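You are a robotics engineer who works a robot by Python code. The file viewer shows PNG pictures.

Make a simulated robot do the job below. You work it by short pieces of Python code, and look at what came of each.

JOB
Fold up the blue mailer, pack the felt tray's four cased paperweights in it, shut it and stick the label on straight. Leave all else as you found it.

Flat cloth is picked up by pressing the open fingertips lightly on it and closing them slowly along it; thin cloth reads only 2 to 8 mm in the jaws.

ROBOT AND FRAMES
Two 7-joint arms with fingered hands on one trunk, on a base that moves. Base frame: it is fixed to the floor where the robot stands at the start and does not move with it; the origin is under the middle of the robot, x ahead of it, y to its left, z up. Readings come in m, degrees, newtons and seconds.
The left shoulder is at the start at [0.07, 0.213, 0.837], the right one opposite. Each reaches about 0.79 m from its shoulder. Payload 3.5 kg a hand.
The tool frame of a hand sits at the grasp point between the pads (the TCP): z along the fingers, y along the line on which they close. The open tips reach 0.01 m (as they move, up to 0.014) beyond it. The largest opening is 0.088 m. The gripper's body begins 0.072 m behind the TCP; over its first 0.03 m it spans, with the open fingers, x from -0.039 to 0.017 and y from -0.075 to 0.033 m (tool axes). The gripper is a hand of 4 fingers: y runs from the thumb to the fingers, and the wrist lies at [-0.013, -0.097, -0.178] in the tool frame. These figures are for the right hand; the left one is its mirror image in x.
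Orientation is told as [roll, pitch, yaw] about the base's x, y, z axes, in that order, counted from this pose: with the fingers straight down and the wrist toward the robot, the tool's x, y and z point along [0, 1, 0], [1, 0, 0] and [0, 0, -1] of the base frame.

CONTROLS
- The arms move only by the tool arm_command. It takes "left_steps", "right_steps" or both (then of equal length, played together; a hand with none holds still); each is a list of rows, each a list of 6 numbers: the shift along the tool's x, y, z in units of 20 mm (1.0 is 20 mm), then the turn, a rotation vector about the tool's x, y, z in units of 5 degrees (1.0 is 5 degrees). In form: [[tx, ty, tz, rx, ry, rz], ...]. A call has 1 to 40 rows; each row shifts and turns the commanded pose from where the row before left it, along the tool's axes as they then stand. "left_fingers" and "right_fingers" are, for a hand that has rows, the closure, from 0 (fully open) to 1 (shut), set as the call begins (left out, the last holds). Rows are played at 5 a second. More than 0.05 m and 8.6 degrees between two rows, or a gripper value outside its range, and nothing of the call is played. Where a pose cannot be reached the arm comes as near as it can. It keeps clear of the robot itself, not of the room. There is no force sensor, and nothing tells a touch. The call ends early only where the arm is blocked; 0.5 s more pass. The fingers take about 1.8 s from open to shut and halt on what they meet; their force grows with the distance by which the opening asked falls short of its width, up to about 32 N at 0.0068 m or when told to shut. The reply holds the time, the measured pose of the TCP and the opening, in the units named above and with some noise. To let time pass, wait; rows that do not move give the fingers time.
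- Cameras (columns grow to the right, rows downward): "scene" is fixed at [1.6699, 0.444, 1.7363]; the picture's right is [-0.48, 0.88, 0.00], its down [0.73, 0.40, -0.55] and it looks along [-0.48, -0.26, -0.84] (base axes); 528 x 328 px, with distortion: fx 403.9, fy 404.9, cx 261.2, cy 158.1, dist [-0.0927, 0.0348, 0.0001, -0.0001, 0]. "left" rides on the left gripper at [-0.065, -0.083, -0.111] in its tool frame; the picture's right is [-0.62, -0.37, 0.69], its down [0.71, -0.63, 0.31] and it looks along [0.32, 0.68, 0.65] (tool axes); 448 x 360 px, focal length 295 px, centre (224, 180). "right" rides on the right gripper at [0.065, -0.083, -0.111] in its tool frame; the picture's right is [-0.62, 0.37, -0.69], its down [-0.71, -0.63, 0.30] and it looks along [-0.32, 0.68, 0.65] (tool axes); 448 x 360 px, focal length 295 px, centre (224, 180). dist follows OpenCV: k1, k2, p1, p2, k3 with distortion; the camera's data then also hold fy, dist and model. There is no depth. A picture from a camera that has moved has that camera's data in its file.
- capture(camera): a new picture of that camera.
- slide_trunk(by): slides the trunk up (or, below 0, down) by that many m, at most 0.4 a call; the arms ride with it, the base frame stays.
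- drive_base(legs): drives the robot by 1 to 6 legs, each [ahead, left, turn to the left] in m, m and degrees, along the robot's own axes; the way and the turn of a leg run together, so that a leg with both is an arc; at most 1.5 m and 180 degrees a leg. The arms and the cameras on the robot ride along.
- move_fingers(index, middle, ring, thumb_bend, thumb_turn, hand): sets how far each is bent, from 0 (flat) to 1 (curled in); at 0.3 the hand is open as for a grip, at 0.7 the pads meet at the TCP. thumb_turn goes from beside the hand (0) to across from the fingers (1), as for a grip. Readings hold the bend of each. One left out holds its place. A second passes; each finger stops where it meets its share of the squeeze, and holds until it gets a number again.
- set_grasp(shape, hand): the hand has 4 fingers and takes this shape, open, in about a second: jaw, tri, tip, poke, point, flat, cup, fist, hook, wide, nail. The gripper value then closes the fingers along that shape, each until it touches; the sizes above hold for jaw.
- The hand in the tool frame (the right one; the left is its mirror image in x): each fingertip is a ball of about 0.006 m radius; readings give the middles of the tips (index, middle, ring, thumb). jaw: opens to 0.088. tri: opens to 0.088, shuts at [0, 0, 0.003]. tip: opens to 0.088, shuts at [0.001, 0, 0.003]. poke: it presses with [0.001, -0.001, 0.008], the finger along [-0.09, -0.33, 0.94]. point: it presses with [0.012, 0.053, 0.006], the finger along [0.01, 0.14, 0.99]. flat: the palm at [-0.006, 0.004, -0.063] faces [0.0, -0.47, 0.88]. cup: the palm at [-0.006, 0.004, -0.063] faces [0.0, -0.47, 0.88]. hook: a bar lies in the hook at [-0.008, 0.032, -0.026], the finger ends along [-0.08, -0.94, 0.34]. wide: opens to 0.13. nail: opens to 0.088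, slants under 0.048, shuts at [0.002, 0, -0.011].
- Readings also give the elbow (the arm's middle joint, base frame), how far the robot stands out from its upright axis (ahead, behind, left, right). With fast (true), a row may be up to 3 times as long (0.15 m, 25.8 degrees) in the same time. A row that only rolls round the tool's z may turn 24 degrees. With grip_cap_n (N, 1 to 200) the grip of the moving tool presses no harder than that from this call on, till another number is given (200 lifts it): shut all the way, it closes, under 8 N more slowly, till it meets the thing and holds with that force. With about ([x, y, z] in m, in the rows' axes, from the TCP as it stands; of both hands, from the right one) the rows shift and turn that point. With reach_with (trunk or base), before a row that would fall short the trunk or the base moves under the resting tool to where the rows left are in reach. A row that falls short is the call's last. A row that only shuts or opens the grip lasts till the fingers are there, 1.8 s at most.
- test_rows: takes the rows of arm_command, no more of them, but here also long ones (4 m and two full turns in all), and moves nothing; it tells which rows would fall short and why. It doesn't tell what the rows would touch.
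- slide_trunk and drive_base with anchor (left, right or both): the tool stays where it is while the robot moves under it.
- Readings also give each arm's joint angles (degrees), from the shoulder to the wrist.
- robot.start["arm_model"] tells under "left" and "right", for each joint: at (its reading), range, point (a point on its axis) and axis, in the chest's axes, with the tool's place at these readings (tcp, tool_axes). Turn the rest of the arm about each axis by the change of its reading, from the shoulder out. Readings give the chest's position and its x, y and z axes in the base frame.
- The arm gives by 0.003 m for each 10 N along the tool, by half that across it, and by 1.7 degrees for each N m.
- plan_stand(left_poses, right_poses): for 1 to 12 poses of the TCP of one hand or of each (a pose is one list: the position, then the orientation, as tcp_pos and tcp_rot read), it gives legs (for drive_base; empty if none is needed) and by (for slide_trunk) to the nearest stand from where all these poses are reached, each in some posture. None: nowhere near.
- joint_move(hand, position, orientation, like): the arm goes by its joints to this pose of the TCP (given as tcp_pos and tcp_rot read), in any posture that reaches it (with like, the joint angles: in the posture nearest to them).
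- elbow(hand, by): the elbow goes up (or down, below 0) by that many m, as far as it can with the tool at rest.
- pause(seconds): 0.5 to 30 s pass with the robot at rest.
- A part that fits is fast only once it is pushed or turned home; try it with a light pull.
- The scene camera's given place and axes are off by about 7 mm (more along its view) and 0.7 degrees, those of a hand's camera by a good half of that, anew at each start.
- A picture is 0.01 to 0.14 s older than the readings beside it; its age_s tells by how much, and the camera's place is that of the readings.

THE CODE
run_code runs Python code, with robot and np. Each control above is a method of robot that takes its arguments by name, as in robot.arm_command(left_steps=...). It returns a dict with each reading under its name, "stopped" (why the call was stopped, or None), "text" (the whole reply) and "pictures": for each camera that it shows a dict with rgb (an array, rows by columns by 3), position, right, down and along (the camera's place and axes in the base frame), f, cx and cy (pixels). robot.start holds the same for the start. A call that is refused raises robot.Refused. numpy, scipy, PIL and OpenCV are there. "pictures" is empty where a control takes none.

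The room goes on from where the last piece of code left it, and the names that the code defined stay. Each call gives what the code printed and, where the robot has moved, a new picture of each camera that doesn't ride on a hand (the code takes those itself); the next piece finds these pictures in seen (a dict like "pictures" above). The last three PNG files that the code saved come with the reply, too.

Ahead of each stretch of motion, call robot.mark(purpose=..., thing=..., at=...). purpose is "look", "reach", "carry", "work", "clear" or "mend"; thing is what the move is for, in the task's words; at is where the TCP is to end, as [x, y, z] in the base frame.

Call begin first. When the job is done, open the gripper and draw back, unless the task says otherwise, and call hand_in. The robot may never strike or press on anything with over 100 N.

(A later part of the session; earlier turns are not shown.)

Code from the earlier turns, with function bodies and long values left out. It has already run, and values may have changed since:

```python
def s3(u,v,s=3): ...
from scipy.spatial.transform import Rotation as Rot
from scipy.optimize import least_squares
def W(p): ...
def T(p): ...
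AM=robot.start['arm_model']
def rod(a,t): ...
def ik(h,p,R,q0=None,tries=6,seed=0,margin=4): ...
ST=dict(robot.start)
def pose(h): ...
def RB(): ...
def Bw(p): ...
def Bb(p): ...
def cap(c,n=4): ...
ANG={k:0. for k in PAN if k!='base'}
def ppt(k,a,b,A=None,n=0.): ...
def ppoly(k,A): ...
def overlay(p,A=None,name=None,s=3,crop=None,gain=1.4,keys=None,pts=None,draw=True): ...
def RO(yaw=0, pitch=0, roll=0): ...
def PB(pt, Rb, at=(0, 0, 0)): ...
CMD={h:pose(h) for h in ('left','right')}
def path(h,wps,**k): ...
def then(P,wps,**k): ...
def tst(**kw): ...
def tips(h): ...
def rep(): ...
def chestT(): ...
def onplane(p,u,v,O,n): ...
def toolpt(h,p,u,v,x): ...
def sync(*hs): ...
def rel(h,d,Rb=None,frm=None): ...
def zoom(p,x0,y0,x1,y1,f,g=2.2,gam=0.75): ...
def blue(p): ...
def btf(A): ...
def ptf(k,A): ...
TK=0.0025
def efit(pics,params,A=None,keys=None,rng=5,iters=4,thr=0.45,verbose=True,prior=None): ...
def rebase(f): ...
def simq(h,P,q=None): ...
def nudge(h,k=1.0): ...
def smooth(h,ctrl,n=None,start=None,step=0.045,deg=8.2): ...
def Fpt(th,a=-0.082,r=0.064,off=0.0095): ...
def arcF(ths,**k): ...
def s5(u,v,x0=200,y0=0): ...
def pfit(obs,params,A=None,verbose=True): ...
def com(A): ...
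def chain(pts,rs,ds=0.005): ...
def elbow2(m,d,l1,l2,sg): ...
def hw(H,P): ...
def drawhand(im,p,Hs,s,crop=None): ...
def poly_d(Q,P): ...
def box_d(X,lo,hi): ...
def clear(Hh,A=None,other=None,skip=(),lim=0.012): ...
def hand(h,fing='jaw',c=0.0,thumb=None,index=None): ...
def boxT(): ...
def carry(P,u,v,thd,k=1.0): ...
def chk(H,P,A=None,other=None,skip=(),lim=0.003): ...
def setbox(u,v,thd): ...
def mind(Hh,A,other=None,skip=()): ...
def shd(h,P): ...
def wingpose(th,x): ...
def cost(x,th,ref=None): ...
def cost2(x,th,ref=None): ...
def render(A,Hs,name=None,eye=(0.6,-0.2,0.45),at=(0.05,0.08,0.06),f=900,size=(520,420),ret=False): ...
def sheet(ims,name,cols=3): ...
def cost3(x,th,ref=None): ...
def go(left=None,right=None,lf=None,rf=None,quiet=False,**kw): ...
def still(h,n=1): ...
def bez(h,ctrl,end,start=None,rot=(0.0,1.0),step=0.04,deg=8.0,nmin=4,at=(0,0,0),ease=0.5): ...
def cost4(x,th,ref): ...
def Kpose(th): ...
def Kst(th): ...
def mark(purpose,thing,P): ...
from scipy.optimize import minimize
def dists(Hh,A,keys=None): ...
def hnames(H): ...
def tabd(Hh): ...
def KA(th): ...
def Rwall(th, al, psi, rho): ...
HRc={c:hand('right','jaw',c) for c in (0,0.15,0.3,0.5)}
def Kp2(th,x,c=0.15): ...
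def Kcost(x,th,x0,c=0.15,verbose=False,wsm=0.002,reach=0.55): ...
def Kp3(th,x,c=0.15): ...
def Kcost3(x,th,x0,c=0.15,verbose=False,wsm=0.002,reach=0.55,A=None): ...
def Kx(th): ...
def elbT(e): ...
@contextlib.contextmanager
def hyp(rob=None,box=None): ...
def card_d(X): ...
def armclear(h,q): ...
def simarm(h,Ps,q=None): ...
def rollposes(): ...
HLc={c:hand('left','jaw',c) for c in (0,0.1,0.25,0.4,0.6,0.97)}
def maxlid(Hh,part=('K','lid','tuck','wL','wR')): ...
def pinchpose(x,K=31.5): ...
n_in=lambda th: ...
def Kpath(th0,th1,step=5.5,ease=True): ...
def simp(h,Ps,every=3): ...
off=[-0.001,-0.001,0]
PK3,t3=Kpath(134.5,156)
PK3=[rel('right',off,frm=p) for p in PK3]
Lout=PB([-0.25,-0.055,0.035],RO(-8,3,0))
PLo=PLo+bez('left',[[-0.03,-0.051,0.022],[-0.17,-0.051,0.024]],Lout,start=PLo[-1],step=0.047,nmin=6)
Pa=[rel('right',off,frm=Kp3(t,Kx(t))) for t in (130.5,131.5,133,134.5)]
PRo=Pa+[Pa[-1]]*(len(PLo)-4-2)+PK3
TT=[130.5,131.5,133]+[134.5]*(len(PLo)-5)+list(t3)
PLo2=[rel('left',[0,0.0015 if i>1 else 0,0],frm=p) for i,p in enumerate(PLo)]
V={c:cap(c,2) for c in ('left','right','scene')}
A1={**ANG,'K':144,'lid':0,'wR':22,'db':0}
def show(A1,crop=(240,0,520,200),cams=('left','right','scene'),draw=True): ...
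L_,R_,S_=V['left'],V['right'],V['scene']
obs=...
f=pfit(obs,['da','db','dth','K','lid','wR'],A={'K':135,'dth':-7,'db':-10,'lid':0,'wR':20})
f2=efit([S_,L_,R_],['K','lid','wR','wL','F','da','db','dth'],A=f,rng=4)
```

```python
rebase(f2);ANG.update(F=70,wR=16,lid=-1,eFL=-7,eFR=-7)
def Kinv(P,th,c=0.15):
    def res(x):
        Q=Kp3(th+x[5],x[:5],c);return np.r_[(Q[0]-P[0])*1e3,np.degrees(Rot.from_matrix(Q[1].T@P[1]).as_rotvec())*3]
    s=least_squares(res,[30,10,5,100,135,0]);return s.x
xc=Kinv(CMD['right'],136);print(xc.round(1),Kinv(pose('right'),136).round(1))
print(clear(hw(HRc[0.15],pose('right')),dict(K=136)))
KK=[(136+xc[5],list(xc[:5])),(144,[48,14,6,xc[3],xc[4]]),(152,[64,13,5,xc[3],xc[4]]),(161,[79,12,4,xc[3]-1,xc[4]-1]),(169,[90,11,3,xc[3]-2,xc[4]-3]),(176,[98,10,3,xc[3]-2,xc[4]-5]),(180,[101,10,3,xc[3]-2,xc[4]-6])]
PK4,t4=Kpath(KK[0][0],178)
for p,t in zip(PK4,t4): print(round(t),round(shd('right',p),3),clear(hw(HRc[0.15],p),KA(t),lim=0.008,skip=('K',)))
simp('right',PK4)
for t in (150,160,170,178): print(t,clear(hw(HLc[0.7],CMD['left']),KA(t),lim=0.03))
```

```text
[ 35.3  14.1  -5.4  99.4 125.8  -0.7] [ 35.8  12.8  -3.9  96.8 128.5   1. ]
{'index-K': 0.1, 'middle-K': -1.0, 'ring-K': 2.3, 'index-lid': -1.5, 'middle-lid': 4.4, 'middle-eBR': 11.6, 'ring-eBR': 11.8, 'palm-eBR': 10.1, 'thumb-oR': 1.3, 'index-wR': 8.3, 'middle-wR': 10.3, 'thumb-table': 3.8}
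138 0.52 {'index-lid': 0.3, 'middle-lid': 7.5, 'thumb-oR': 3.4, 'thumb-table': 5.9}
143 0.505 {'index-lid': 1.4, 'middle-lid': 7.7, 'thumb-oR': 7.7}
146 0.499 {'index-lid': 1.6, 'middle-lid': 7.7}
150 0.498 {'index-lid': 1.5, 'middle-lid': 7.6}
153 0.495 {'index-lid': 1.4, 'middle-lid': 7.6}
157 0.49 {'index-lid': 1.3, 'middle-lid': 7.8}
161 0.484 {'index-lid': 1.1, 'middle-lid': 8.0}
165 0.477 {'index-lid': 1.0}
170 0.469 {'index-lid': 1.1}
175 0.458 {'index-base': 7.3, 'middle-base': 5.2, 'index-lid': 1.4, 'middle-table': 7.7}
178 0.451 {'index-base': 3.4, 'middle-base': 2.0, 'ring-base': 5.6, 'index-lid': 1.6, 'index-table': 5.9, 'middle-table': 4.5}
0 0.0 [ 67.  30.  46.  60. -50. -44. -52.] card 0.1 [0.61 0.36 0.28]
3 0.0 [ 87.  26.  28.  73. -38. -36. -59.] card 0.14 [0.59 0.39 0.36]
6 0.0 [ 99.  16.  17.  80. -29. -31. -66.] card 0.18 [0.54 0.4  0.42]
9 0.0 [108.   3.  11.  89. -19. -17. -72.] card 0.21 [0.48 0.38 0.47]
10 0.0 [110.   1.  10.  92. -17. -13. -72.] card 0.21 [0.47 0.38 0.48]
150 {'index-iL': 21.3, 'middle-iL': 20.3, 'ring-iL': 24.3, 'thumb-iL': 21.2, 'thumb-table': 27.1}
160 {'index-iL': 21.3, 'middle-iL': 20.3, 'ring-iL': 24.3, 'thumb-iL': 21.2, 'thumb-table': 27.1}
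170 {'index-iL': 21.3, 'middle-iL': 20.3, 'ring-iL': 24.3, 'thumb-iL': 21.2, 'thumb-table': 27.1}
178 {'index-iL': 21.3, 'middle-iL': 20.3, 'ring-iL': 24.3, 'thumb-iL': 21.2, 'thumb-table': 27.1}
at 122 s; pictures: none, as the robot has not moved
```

```python
mark('work','blue mailer back wall',PK4[6])
go(right=PK4[:7],quiet=True)
V={c:cap(c,2) for c in ('left','right','scene')}
rep()
f2=efit([V['scene'],V['left'],V['right']],['K','lid','wR','F','eBR','eBL','da','db','dth'],A=KA(160),rng=6,iters=6)
show({**ANG,**f2})
```

```text
left tcp [-0.2426 -0.0672  0.0354] err mm [-2.2 -3.   0.4] deg [ 0.1 -0.3 -0.1] gap 0.0268 bend [0.58, 0.58, 0.58, 0.58, 1.0] 
   tips [[-236.8, -48.1, 34.1], [-250.6, -47.8, 32.7], [-265.1, -47.1, 36.5], [-243.3, -87.0, 32.2]] q [115.6, 34.3, -14.8, 129.6, -34.5, 47.1, -56.5] elbow [-0.33 -0.15  0.49]
right tcp [ 0.1306 -0.0015  0.0344] err mm [-2.6 -1.1  0.9] deg [0.8 1.1 0.1] gap 0.075 bend [0.35, 0.36, 0.36, 0.37, 0.98] 
   tips [[86.7, 7.9, 38.0], [90.0, 19.0, 32.7], [95.5, 33.0, 31.7], [171.0, -17.4, 27.7]] q [98.5, 17.4, 18.9, 80.4, -27.5, -30.3, -69.2] elbow [ 0.35 -0.12  0.42]
t 123.4 chest z 1.1845
{'K': (139.1, 0.4), 'lid': (-0.5, 0.7), 'wR': (-46.1, 0.6), 'F': (234.6, 1.7), 'eBR': (-14.4, 0.3), 'eBL': (-8.2, 1.0), 'da': (-1.8, 0.5), 'db': (-29.2, 0.1), 'dth': (-3.2, 0.1)} n [226, 5, 95] med 0.28
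at 124 s; pictures: scene, left.png, right.png, scene.png
```

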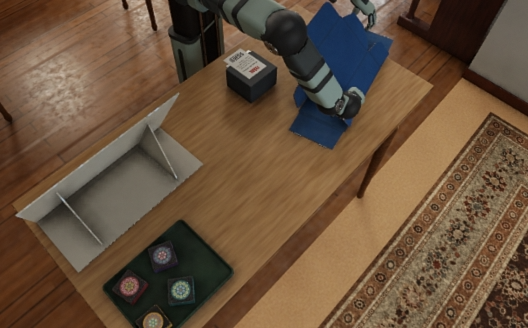

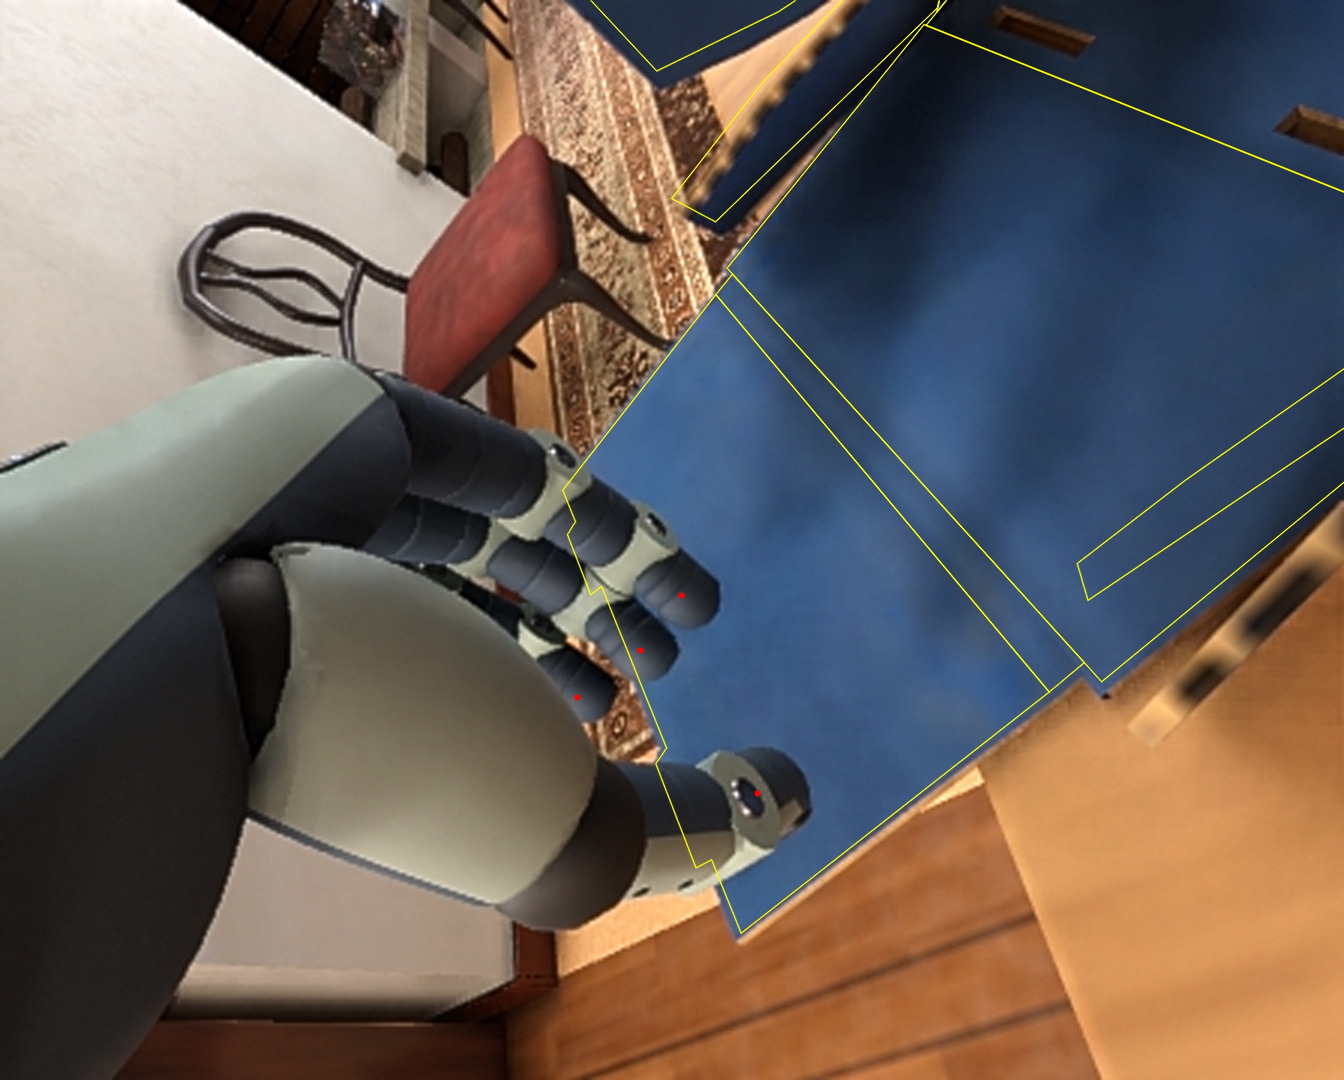

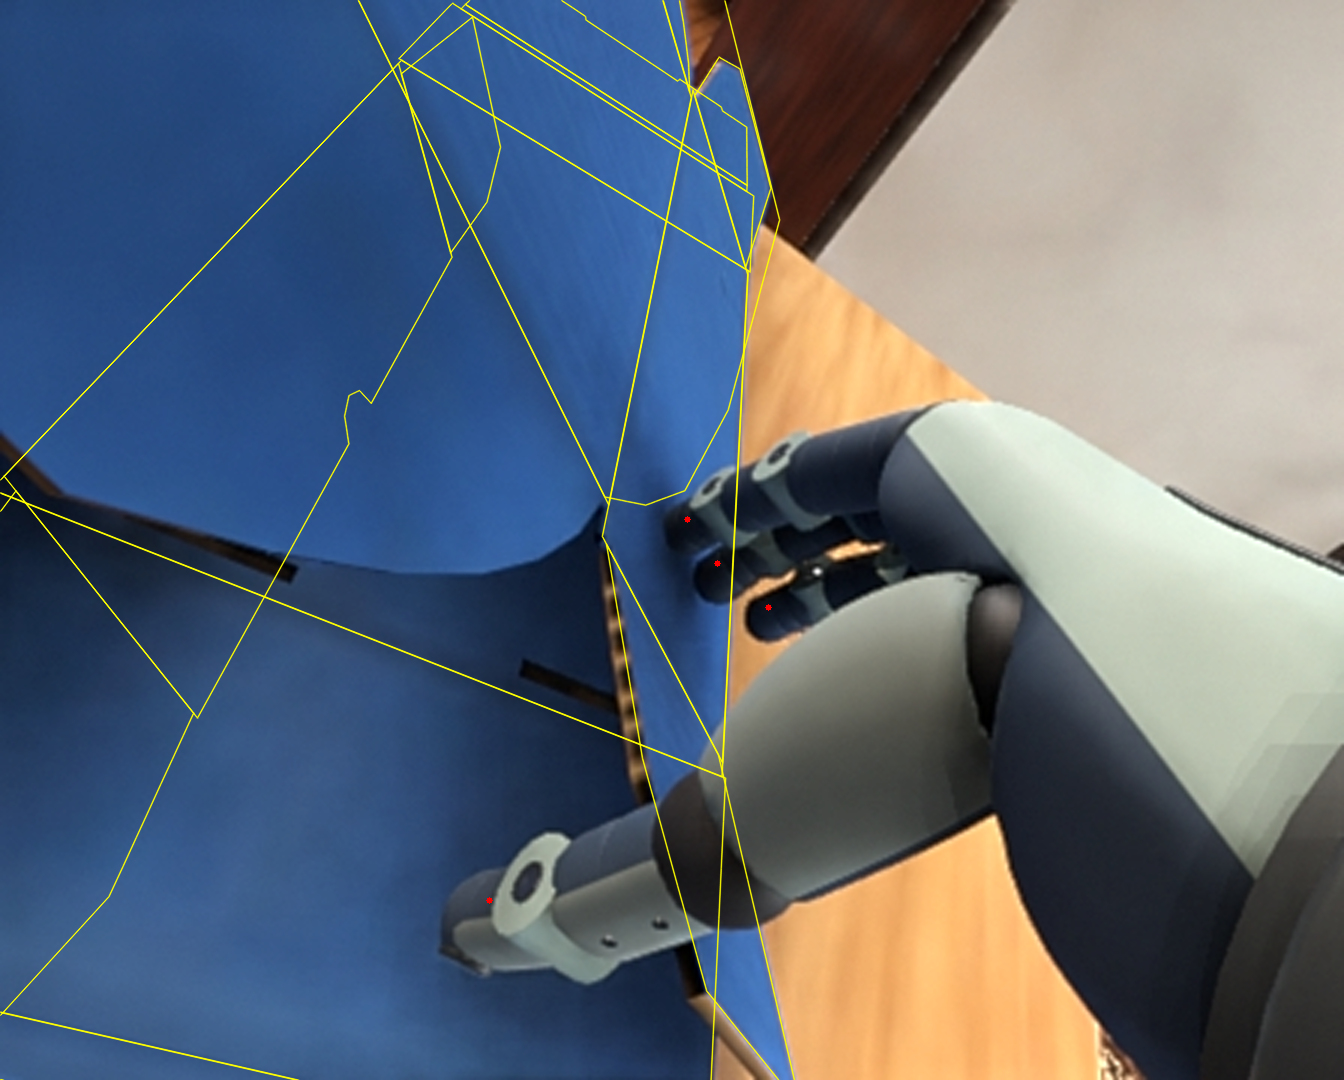

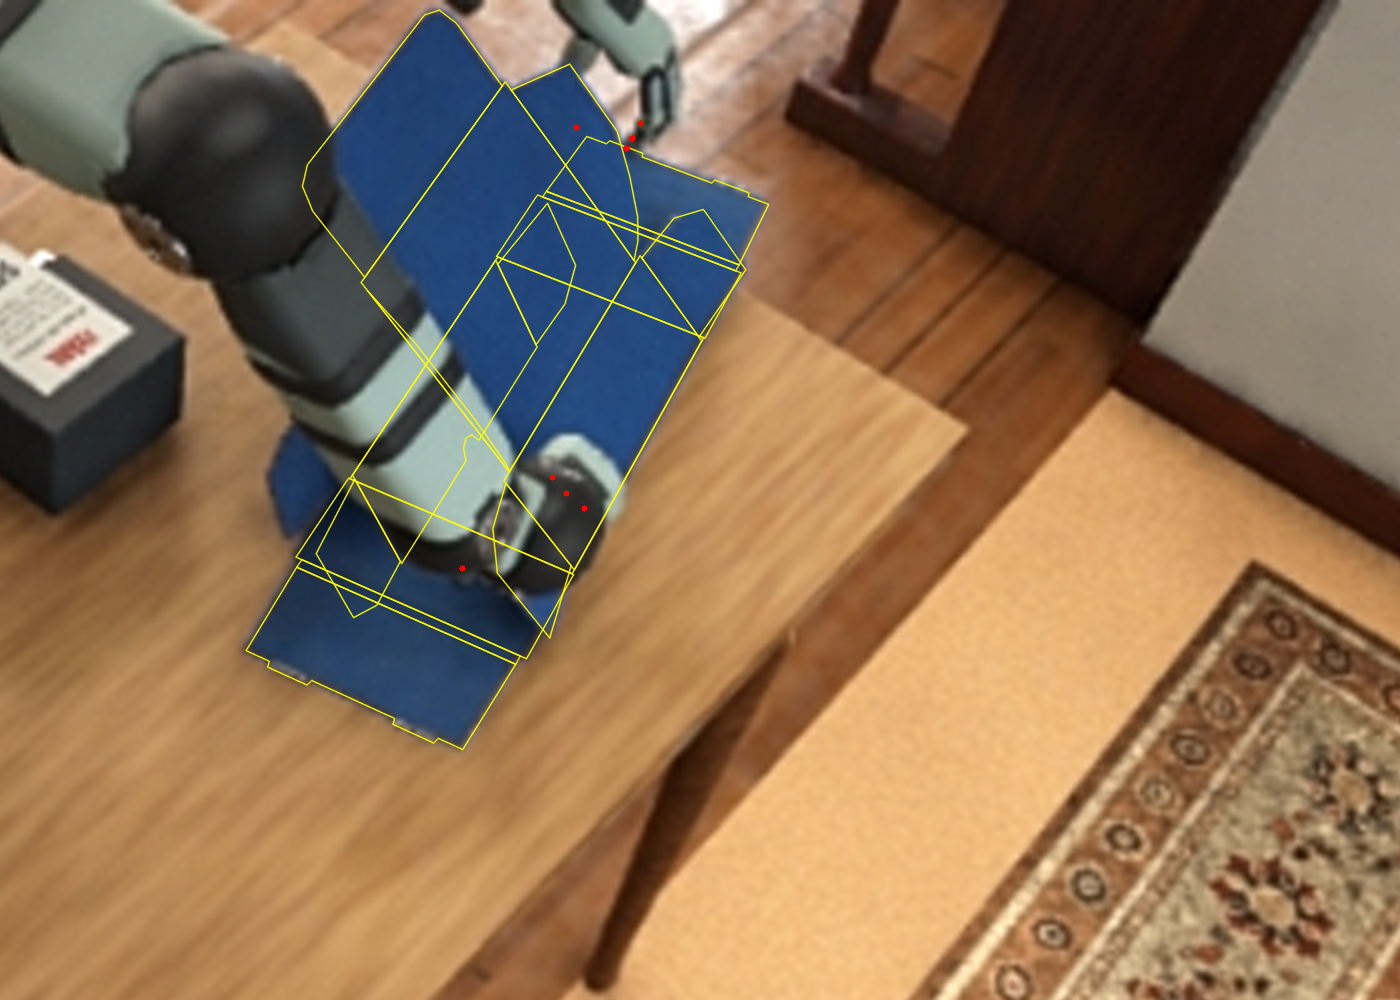

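```python
f2=efit([V['scene'],V['left'],V['right']],['K','lid','eBR','eBL','da','db','dth'],A={'K':139,'lid':0,'eBR':-12,'eBL':-3,'da':-2,'db':-29,'dth':-3.2},rng=3,iters=4)
rebase(f2);print(boxT())
A0=dict(K=f2['K'],lid=f2['lid'],eBR=f2['eBR'],eBL=f2['eBL'])
print('table edge',[Bb(W([-0.01,v,0.002])).round(3).tolist() for v in (0.25,0.3,0.35,0.4,0.45)])
print(clear(hw(HRc[0.15],pose('right')),A0));print(tips('right').round(3),Bb(CMD['left'][0]).round(3))
xc=Kinv(CMD['right'],139);print(xc.round(1),Kinv(pose('right'),139).round(1))
def Lh(x,c): 
    H=HLc[c];R=RO(*x[:3]);S_=np.vstack([H[k][-3:] for k in('index','middle','ring','thumb')]);z=(S_[:,:3]@R.T)[:,2]-S_[:,3]
    return PB([x[3]*1e-3,x[4]*1e-3,TK-z.min()],R)
def Lcost(x,c,verbose=False):
    P=Lh(x,c);Hh=hw(HLc[c],P);nm=hnames(Hh);J=0;rp={}
    for t in (139,150,160,170,177):
        D=dists(Hh,{**KA(t),'F':70 if t<160 else 62},['K','lid','tuck','wL','eBL','F','eFL'])
        for k,d in D.items():
            J+=(np.maximum((0.001 if k=='wL' else 0.004)-d,0)**2).sum()*1e6*0.3
            if verbose and d.min()<0.005: rp[k]=min(rp.get(k,9),round(d.min()*1e3,1))
    zt=Hh['thumb'][-1];zf=min((Hh[k][-1] for k in('index','middle','ring')),key=lambda s:s[2]-s[3])
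    J+=((zt[2]-zt[3])-(zf[2]-zf[3]))**2*1e6
    for s in (zt,zf): J+=max(0.0-T(Bw(s[:3]))[0],0)**2*1e6
    J+=0.003*x[2]**2+0.002*x[0]**2
    if verbose: print(c,x.round(1),round(J,1),rp,zt[:3].round(3),zf[:3].round(3),T(Bw(zt[:3]))[0].round(3),T(Bw(zf[:3]))[0].round(3))
    return J
LS={}
for c in (0.25,0.4,0.5):
    best=None
    for st in ([0,0,-20,-185,-30],[-30,0,-20,-185,-30],[-50,0,-10,-180,-35],[0,0,20,-185,-30]):
        s=minimize(Lcost,np.array(st,float),args=(c,),method='Powell',options=dict(xtol=0.1,ftol=1e-3,maxfev=500))
        if best is None or s.fun<best.fun: best=s
    Lcost(best.x,c,True);LS[c]=best.x
```

```text
{'K': (139.1, 0.3), 'lid': (-0.3, 0.6), 'eBR': (-14.0, 0.3), 'eBL': (-7.9, 1.0), 'da': (-2.3, 0.5), 'db': (-29.1, 0.1), 'dth': (-3.1, 0.1)} n [214, 6, 97] med 0.27
(np.float64(0.1844), np.float64(0.3851), np.float64(13.7))
table edge [[-0.221, -0.085, 0.0], [-0.209, -0.037, 0.0], [-0.197, 0.012, 0.0], [-0.185, 0.061, 0.0], [-0.173, 0.109, 0.0]]
{'index-K': -4.6, 'middle-K': -0.6, 'ring-K': 8.1, 'thumb-eBR': -2.7, 'thenar-eBR': 5.8}
[[0.087 0.042 0.038]
 [0.09  0.053 0.033]
 [0.094 0.067 0.032]
 [0.172 0.021 0.028]] [-0.236 -0.048  0.035]
[ 70.   59.6 -47.9  97.2  97.7   6.3] [ 68.1  58.9 -48.   94.5 100.2   5.4]
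0.25 [  -0.     0.9    0.  -187.8 -104.8] 0.0 {'wL': np.float64(1.3)} [-0.188 -0.144  0.009] [-0.197 -0.066  0.009] 0.036 0.009
0.4 [-1.000e-01  1.400e+00 -4.200e+00 -1.838e+02 -4.140e+01] 0.1 {'wL': np.float64(1.0), 'eFL': np.float64(4.0)} [-0.183 -0.073  0.009] [-0.192 -0.01   0.009] 0.024 -0.0
0.5 [  -2.6    1.    -1.3 -186.4  -45.2] 0.0 {'wL': np.float64(1.1), 'eFL': np.float64(4.2), 'tuck': np.float64(4.0)} [-0.188 -0.073  0.009] [-0.194 -0.017  0.009] 0.019 0.0
at 124 s; pictures: none, as the robot has not moved
```

```python
xl=np.array([-2,1.4,-8,-183,-38.]);Lcost(xl,0.4,True)
PLh=rel('left',[0,0,-0.007],frm=Lh(xl,0.4));print(Bb(PLh[0]))
PLa=bez('left',[[-0.19,-0.04,0.035]],PLh,nmin=6)
print(chk(HLc[0.4],PLa,A=A0,skip=('oL','sL','iL','table'),lim=0.004));simp('left',PLa)
# right: keep the index tip on the same spot of the wall, turn the hand on with the wall
def Kfollow(th0,th1,n,dal=0.,tip='index',P0=None,slip=0.):
    p,R=P0 or CMD['right'];tp=HRc[0.15][tip][-1,:3];X=Bb(p+R@tp);o=np.array([0,0.076,TK/2]);out=[];w=np.ones(n);w[0]=w[-1]=0.6
    for u in np.cumsum(w)/w.sum():
        Rx=rod([1,0,0],np.radians((th1-th0)*u));Rb=RB().T@R@rod([1,0,0],np.radians(dal*u))
        out.append(PB(o+Rx@(X-o),Rb,tp))
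    return out
PRk=Kfollow(139,152,4,dal=12)
for p,t in zip(PRk,np.linspace(141.5,152,4)): print(clear(hw(HRc[0.15],p),{**KA(t),'eBR':-10},lim=0.008))
print(Bb(PRk[-1][0])-Bb(CMD['right'][0]),(RB().T@PRk[-1][1]).round(2))
```

```text
0.4 [  -2.     1.4   -8.  -183.   -38. ] 0.5 {} [-0.183 -0.07   0.01 ] [-0.19  -0.006  0.009] 0.023 0.001
[-0.183      -0.038       0.00937725]
{}
0 0.0 [115.  33. -13. 129. -32.  48. -53.] card 0.61 [-0.09  0.19  0.49]
3 0.0 [112.  31.  -8. 127. -31.  45. -49.] card 0.61 [-0.08  0.2   0.48]
5 0.0 [108.  31.  -6. 124. -33.  43. -49.] card 0.61 [-0.08  0.2   0.46]
{'index-K': -5.1, 'middle-K': -1.7, 'ring-K': 6.4, 'thumb-eBR': -4.8}
{'index-K': -5.5, 'middle-K': -3.0, 'ring-K': 4.4, 'thumb-eBR': -5.8}
{'index-K': -6.0, 'middle-K': -4.3, 'ring-K': 2.4, 'thumb-eBR': -6.0}
{'index-K': -5.1, 'middle-K': -4.2, 'ring-K': 1.7, 'thumb-eBR': -6.3}
[-4.37428248e-04 -3.34876762e-03 -9.18682639e-06] [[-0.23 -0.97  0.03]
 [-0.92  0.2  -0.34]
 [ 0.33 -0.1  -0.94]]
at 124 s; pictures: none, as the robot has not moved
```

```python
def Kfollow(th0,th1,n,dal=0.,dyaw=0.,tip='index',P0=None):
    p,R=P0 or CMD['right'];tp=HRc[0.15][tip][-1,:3];X=Bb(p+R@tp);o=np.array([0,0.076,TK/2]);out=[];w=np.ones(n);w[0]=w[-1]=0.6
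    for u in np.cumsum(w)/w.sum():
        Rx=rod([1,0,0],np.radians((th1-th0)*u));Rb=rod([0,0,1],np.radians(dyaw*u))@RB().T@R@rod([1,0,0],np.radians(dal*u))
        out.append(PB(o+Rx@(X-o),Rb,tp))
    return out
PRk=Kfollow(139,151,5,dal=8,dyaw=-18)
print(clear(hw(HRc[0.15],PRk[-1]),{**KA(151),'eBR':-10},lim=0.008))
mark('reach','blue mailer side panel',PLh)
go(left=PLa,lf=0.4,quiet=True)
mark('work','blue mailer back wall',PRk)
go(right=PRk,quiet=True)
V={c:cap(c,2) for c in ('left','right','scene')}
rep()
f2=efit([V['scene'],V['left'],V['right']],['K','lid','eBR','eBL','da','db','dth'],A={'K':147,'lid':0,'eBR':-12,'eBL':-8},rng=6,iters=6)
show({**ANG,**f2})
```

```text
{'index-K': -5.1, 'middle-K': -4.7, 'ring-K': 0.6, 'ring-eBR': 6.2}
left tcp [-0.1849 -0.0409  0.0142] err mm [-1.9 -2.9  4.8] deg [-0.2 -0.3 -0.4] gap 0.0506 bend [0.49, 0.47, 0.46, 0.47, 1.0] 
   tips [[-178.4, -11.5, 11.5], [-192.2, -9.0, 9.7], [-206.8, -6.8, 11.6], [-188.0, -73.7, 11.5]] q [109.1, 31.2, -6.8, 124.7, -33.0, 42.9, -49.9] elbow [-0.31 -0.12  0.46]
right tcp [0.1241 0.0216 0.0376] err mm [-6.3  2.7  6.2] deg [ 2.   1.6 -0.2] gap 0.0447 bend [0.43, 0.49, 0.55, 0.54, 1.0] 
   tips [[91.5, 34.1, 36.0], [103.1, 44.1, 32.0], [117.3, 52.2, 29.5], [143.2, 8.7, 35.7]] q [104.8, 16.7, 18.5, 94.5, -19.2, -11.9, -59.7] elbow [ 0.35 -0.08  0.45]
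t 126.9 chest z 1.1842
{'K': (141.7, 0.2), 'lid': (-1.6, 0.5), 'eBR': (-15.5, 0.3), 'eBL': (-17.2, 0.8), 'da': (0.9, 0.6), 'db': (-10.6, 0.1), 'dth': (-0.2, 0.0)} n [234, 11, 93] med 0.26
at 127 s; pictures: scene, left.png, right.png, scene.png
```

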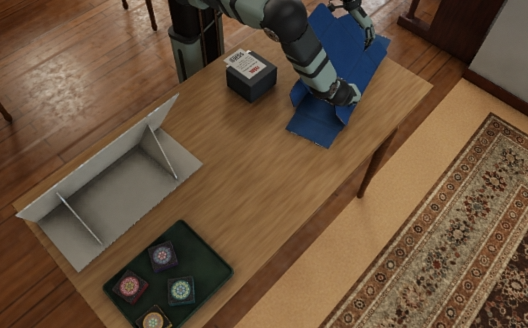

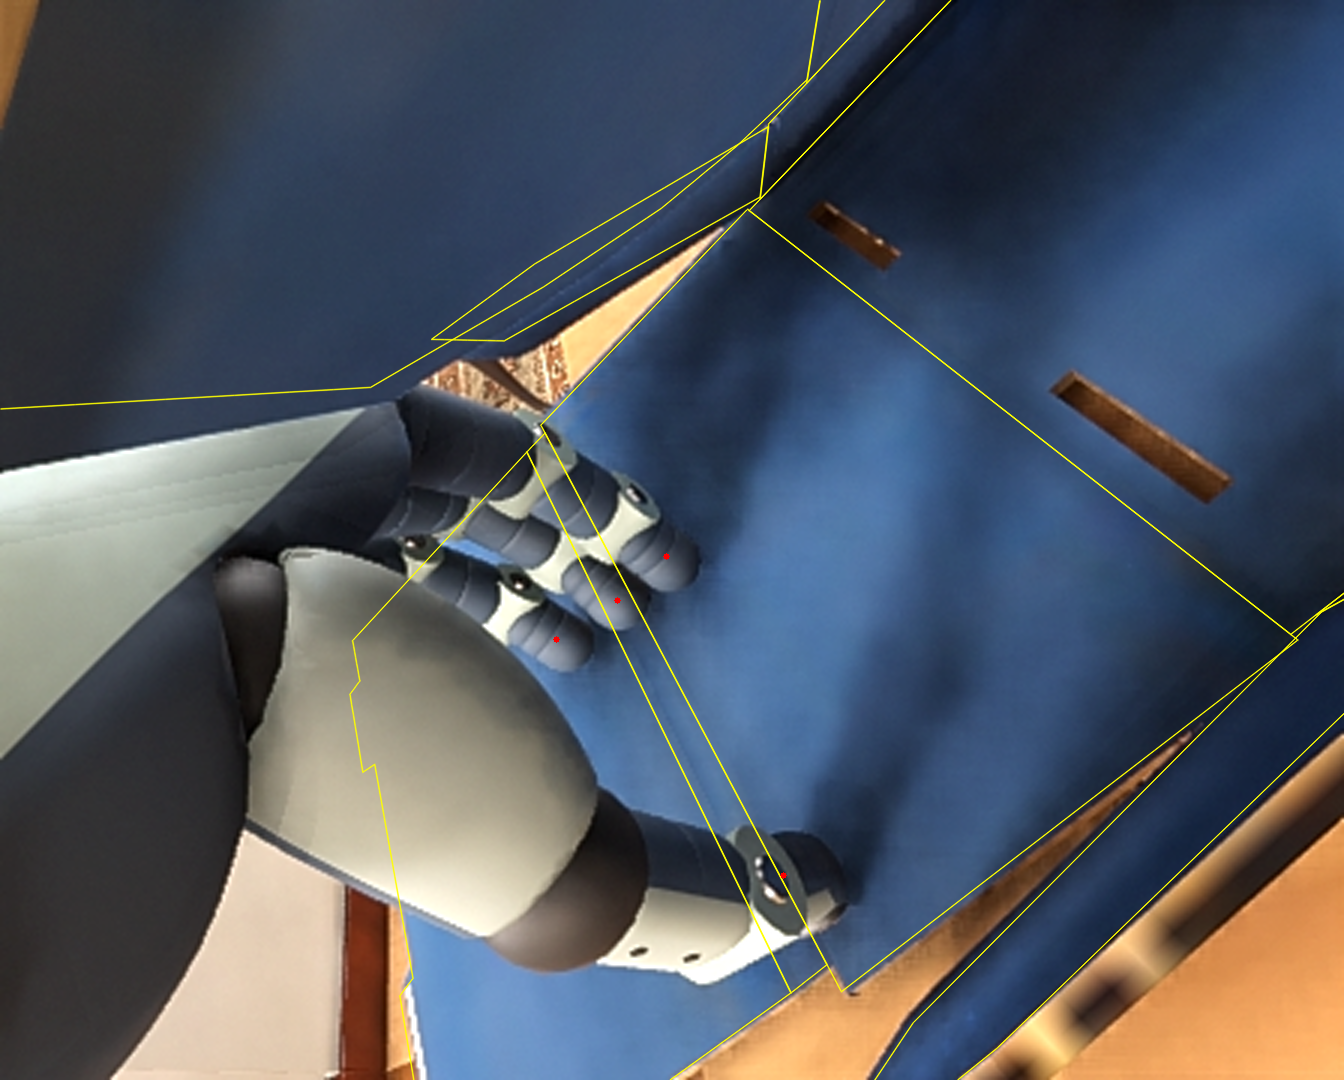

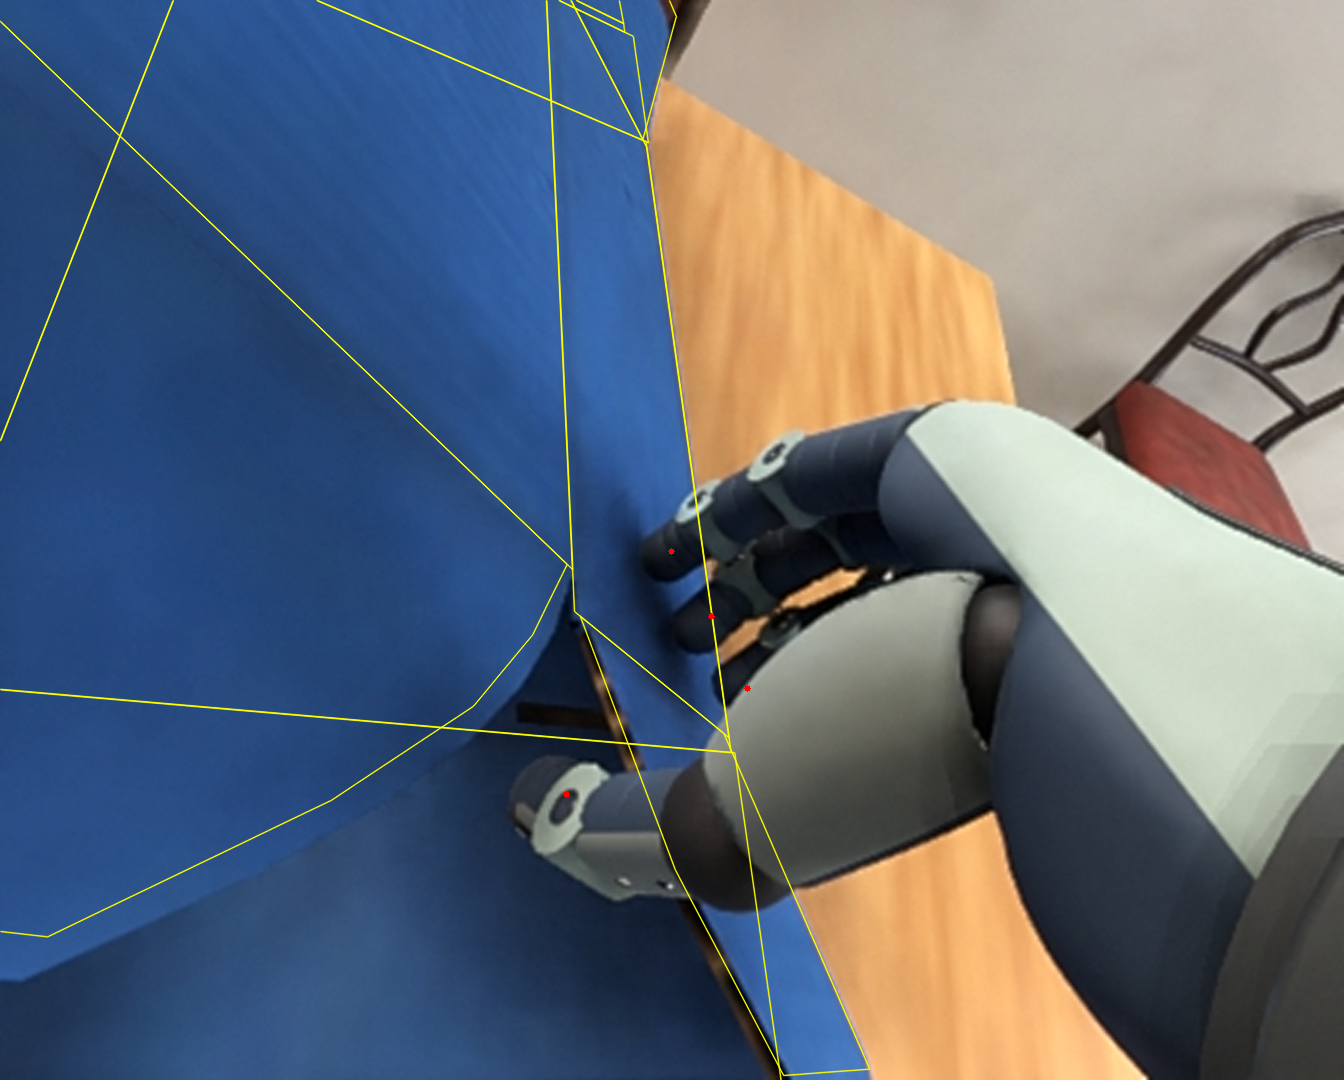

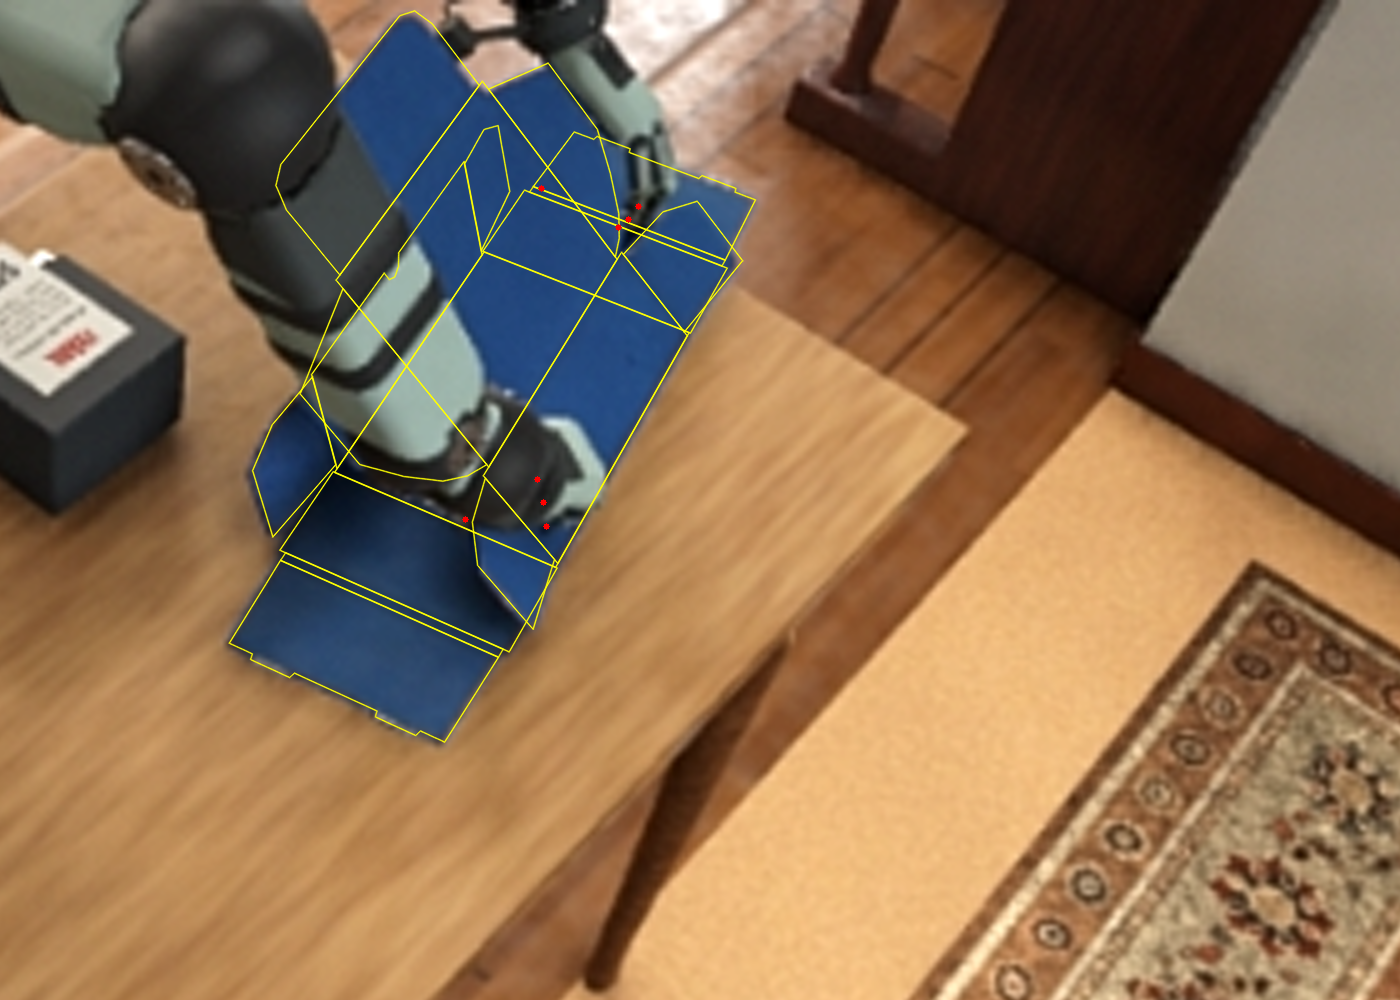

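```python
rebase(f2);print(boxT(),tips('right').round(3),tips('left').round(3))
c_,A_=chestT();print({h:Bb(c_+A_@np.array(AM[h]['point'][1])).round(3) for h in ('left','right')})
HRc[0.8]=hand('right','jaw',0.8)
def limpen(h,q,m=8):
    rg=np.array(AM[h]['range']);return (np.maximum(rg[:,0]+m-q,0)**2).sum()+(np.maximum(q-rg[:,1]+m,0)**2).sum()
def ikc(h,P,q0):
    c,A=chestT();return ik(h,A.T@(P[0]-c),A.T@P[1],q0=q0,tries=1,margin=3)
def Kp4(th,rv,Rref,a,w,c):
    H=HRc[c];R=Rot.from_rotvec(np.radians(rv)).as_matrix()@Rref;n=np.array([0,-np.sin(np.radians(th)),np.cos(np.radians(th))])
    F=np.vstack([H[k][-3:] for k in('index','middle','ring','thumb')]);tp=H['index'][-1,:3]
    dep=(((F[:,:3]-tp)@R.T)@n+F[:,3]).max()
    return PB(ppt('K',a,w,{**ANG,'K':th},n=-(TK/2+dep)),R,tp)
def cost4(x,th,Rref,c,q0,verbose=False,w=0.123):
    P=Kp4(th,x[:3],Rref,x[3]*1e-3,w,c);Hh=hw(HRc[c],P);nm=hnames(Hh);D=dists(Hh,dict(K=th,lid=0,eBR=-8),['K','lid','wR','eBR','oR','sR','iR']);D['table']=tabd(Hh);J=0;rp={}
    for k,d in D.items():
        J+=(np.maximum({'K':0,'eBR':-0.002,'wR':0.0}.get(k,0.003)-d,0)**2).sum()*1e6*0.3
        if verbose:
            for g in Hh:
                v=d[nm==g].min()
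                if v<0.003: rp[g+'-'+k]=round(float(v)*1000,1)
    e,q=ikc('right',P,q0);J+=(e*1e3)**2*0.3+0.02*limpen('right',q)+max(shd('right',P)-0.565,0)**2*3e5+0.002*(x[:3]**2).sum()+0.02*(x[3]-95)**2
    if verbose: print(th,x.round(0),round(J,1),round(shd('right',P),3),round(e,3),q.round(0),rp,round(armclear('right',q)[0],2))
    return (J,P,q) if verbose else J
for c in (0.6,0.97):
    Rref=RB().T@CMD['right'][1];q0=np.array(ST['right_joint angles']);print(c);sol=[]
    for th in (135,122,110,98,88):
        s=minimize(cost4,np.array([0,5,0,95.]),args=(th,Rref,c,q0),method='Powell',options=dict(xtol=0.3,ftol=1e-2,maxfev=220))
        J,P,q0=cost4(s.x,th,Rref,c,q0,True);Rref=RB().T@P[1];sol.append(P);print('    z',Rref[:,2].round(2),'y',Rref[:,1].round(2))
    globals()['sol%d'%int(c*100)]=sol
```

```text
(np.float64(0.1878), np.float64(0.3749), np.float64(13.6)) [[0.091 0.045 0.036]
 [0.102 0.055 0.032]
 [0.116 0.063 0.029]
 [0.142 0.02  0.036]] [[-0.179 -0.001  0.012]
 [-0.193  0.001  0.01 ]
 [-0.208  0.003  0.012]
 [-0.189 -0.064  0.012]]
{'left': array([-0.148, -0.352,  0.405]), 'right': array([ 0.277, -0.35 ,  0.405])}
0.6
135 [ 0. -0. -5. 94.] 0.2 0.446 0.0 [108.  15.  21.  93. -15. -12. -52.] {'thumb-eBR': -2.6} 0.2
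    z [-0.16 -0.28 -0.95] y [-0.81  0.59 -0.04]
122 [ 0. -0. -4. 94.] 0.1 0.449 0.0 [108.  15.  22.  92. -14. -11. -48.] {'thumb-eBR': -2.4} 0.2
    z [-0.18 -0.27 -0.95] y [-0.76  0.65 -0.04]
110 [-0. -0. -3. 94.] 0.0 0.458 0.0 [107.  15.  22.  90. -13. -11. -46.] {'thumb-eBR': -2.3} 0.2
    z [-0.19 -0.26 -0.95] y [-0.73  0.68 -0.04]
98 [-2.  6.  9. 93.] 0.5 0.497 0.0 [ 99.  16.  24.  76. -20. -27. -50.] {'cam-wR': 1.0, 'thumb-eBR': -2.6} 0.18
    z [-0.25 -0.33 -0.91] y [-0.83  0.56  0.02]
88 [-13.   3.  -1.  93.] 0.5 0.54 0.0 [ 89.  16.  31.  58. -21. -45. -39.] {'thumb-eBR': -2.5} 0.17
    z [-0.31 -0.51 -0.8 ] y [-0.81  0.58 -0.06]
0.97
135 [ 0.  0. -0. 95.] 0.0 0.462 0.0 [105.  13.  21.  88. -16. -17. -54.] {'thumb-K': 0.0, 'thumb-eBR': 2.3} 0.2
    z [-0.14 -0.3  -0.94] y [-0.86  0.51 -0.04]
122 [ 0. -0.  1. 95.] 0.0 0.471 0.0 [104.  12.  22.  85. -16. -20. -54.] {'thumb-K': -0.0, 'thumb-eBR': 2.2} 0.2
    z [-0.13 -0.3  -0.94] y [-0.86  0.5  -0.04]
110 [-0. -0.  1. 95.] 0.0 0.481 0.0 [104.  12.  22.  82. -16. -22. -53.] {'thumb-K': -0.0, 'cam-wR': 0.8, 'thumb-eBR': 1.6} 0.2
    z [-0.13 -0.3  -0.94] y [-0.87  0.49 -0.04]
98 [ 2.  4.  0. 95.] 0.0 0.486 0.0 [102.  14.  23.  80. -19. -22. -55.] {'thumb-K': -0.0, 'cam-wR': 0.0, 'thumb-eBR': -1.0} 0.19
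    z [-0.19 -0.27 -0.95] y [-0.87  0.49  0.03]
88 [-2. -0.  2. 95.] 0.0 0.505 0.0 [ 99.  13.  23.  73. -20. -29. -54.] {'thumb-K': -0.0, 'cam-wR': 2.7, 'thumb-eBR': -2.1} 0.19
    z [-0.18 -0.31 -0.93] y [-0.89  0.46  0.01]
at 127 s; pictures: none, as the robot has not moved
```

```python
Pend=rel('right',[0.095,0.004,0.035],frm=sol60[-1])
PRr=path('right',sol60,n=7,ease=True)
PRr=PRr+bez('right',[Bb(sol60[-1][0])+[0.035,0.012,0.002]],Pend,start=PRr[-1],nmin=5)
for i,p in enumerate(PRr): print(Bb(p[0]).round(3),round(shd('right',p),3),clear(hw(HRc[0.6],p),dict(K=75,eBR=0),lim=0.003) if i>6 else '')
simp('right',PRr)
PLp=path('left',[rel('left',[0,0,-0.003])],n=1)
if tst(left=PLp,right=PRr):
    mark('clear','blue mailer back wall',PRr)
    go(left=PLp,right=PRr,lf=0.4,rf=0.6,quiet=True)
    V={c:cap(c,3) for c in ('left','right','scene')}
    rep()
    show({**ANG,'K':68,'eBR':-7,'eBL':-7})
```

```text
[0.122 0.042 0.045] 0.446 
[0.116 0.057 0.059] 0.447 
[0.115 0.082 0.062] 0.459 
[0.115 0.088 0.058] 0.483 
[0.115 0.094 0.054] 0.506 
[0.116 0.098 0.052] 0.524 
[0.116 0.102 0.051] 0.54 
[0.128 0.106 0.052] 0.542 {'thumb-eBR': -8.0}
[0.152 0.109 0.059] 0.543 {'thumb-eBR': -6.5}
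[0.176 0.109 0.068] 0.541 {}
[0.199 0.107 0.08 ] 0.538 {}
[0.211 0.106 0.086] 0.536 {}
0 0.0 [106.  16.  20.  93. -16. -13. -55.] card 0.2 [0.54 0.39 0.46]
3 0.0 [102.  16.  23.  81. -18. -21. -49.] card 0.19 [0.54 0.39 0.44]
6 0.0 [ 89.  16.  31.  58. -20. -45. -40.] card 0.17 [0.54 0.4  0.38]
9 0.0 [ 91.  22.  29.  57. -22. -52. -41.] card 0.16 [0.57 0.39 0.39]
11 0.0 [ 95.  26.  27.  60. -23. -54. -42.] card 0.16 [0.59 0.39 0.4 ]
every row is in reach
left tcp [-0.1854 -0.0293  0.0143] err mm [-1.6 -1.4  7.9] deg [ 0.1 -0.  -0. ] gap 0.0518 bend [0.47, 0.48, 0.46, 0.46, 1.0] 
   tips [[-179.3, 1.6, 13.4], [-193.6, 1.3, 12.3], [-207.7, 4.6, 12.0], [-187.5, -63.9, 11.3]] q [109.1, 31.1, -6.7, 124.5, -32.5, 43.0, -49.3] elbow [-0.3  -0.11  0.46]
right tcp [0.2114 0.1022 0.0841] err mm [ 0.7 -3.9 -1.6] deg [0.6 0.1 0.4] gap 0.0348 bend [0.54, 0.54, 0.54, 0.55, 1.0] 
   tips [[189.1, 111.9, 83.3], [196.2, 119.2, 75.1], [202.6, 130.8, 69.2], [230.5, 87.5, 83.9]] q [95.5, 26.6, 26.2, 61.4, -24.3, -52.9, -42.6] elbow [ 0.4  -0.08  0.41]
t 129.7 chest z 1.1846
at 130 s; pictures: scene, left.png, right.png, scene.png
```

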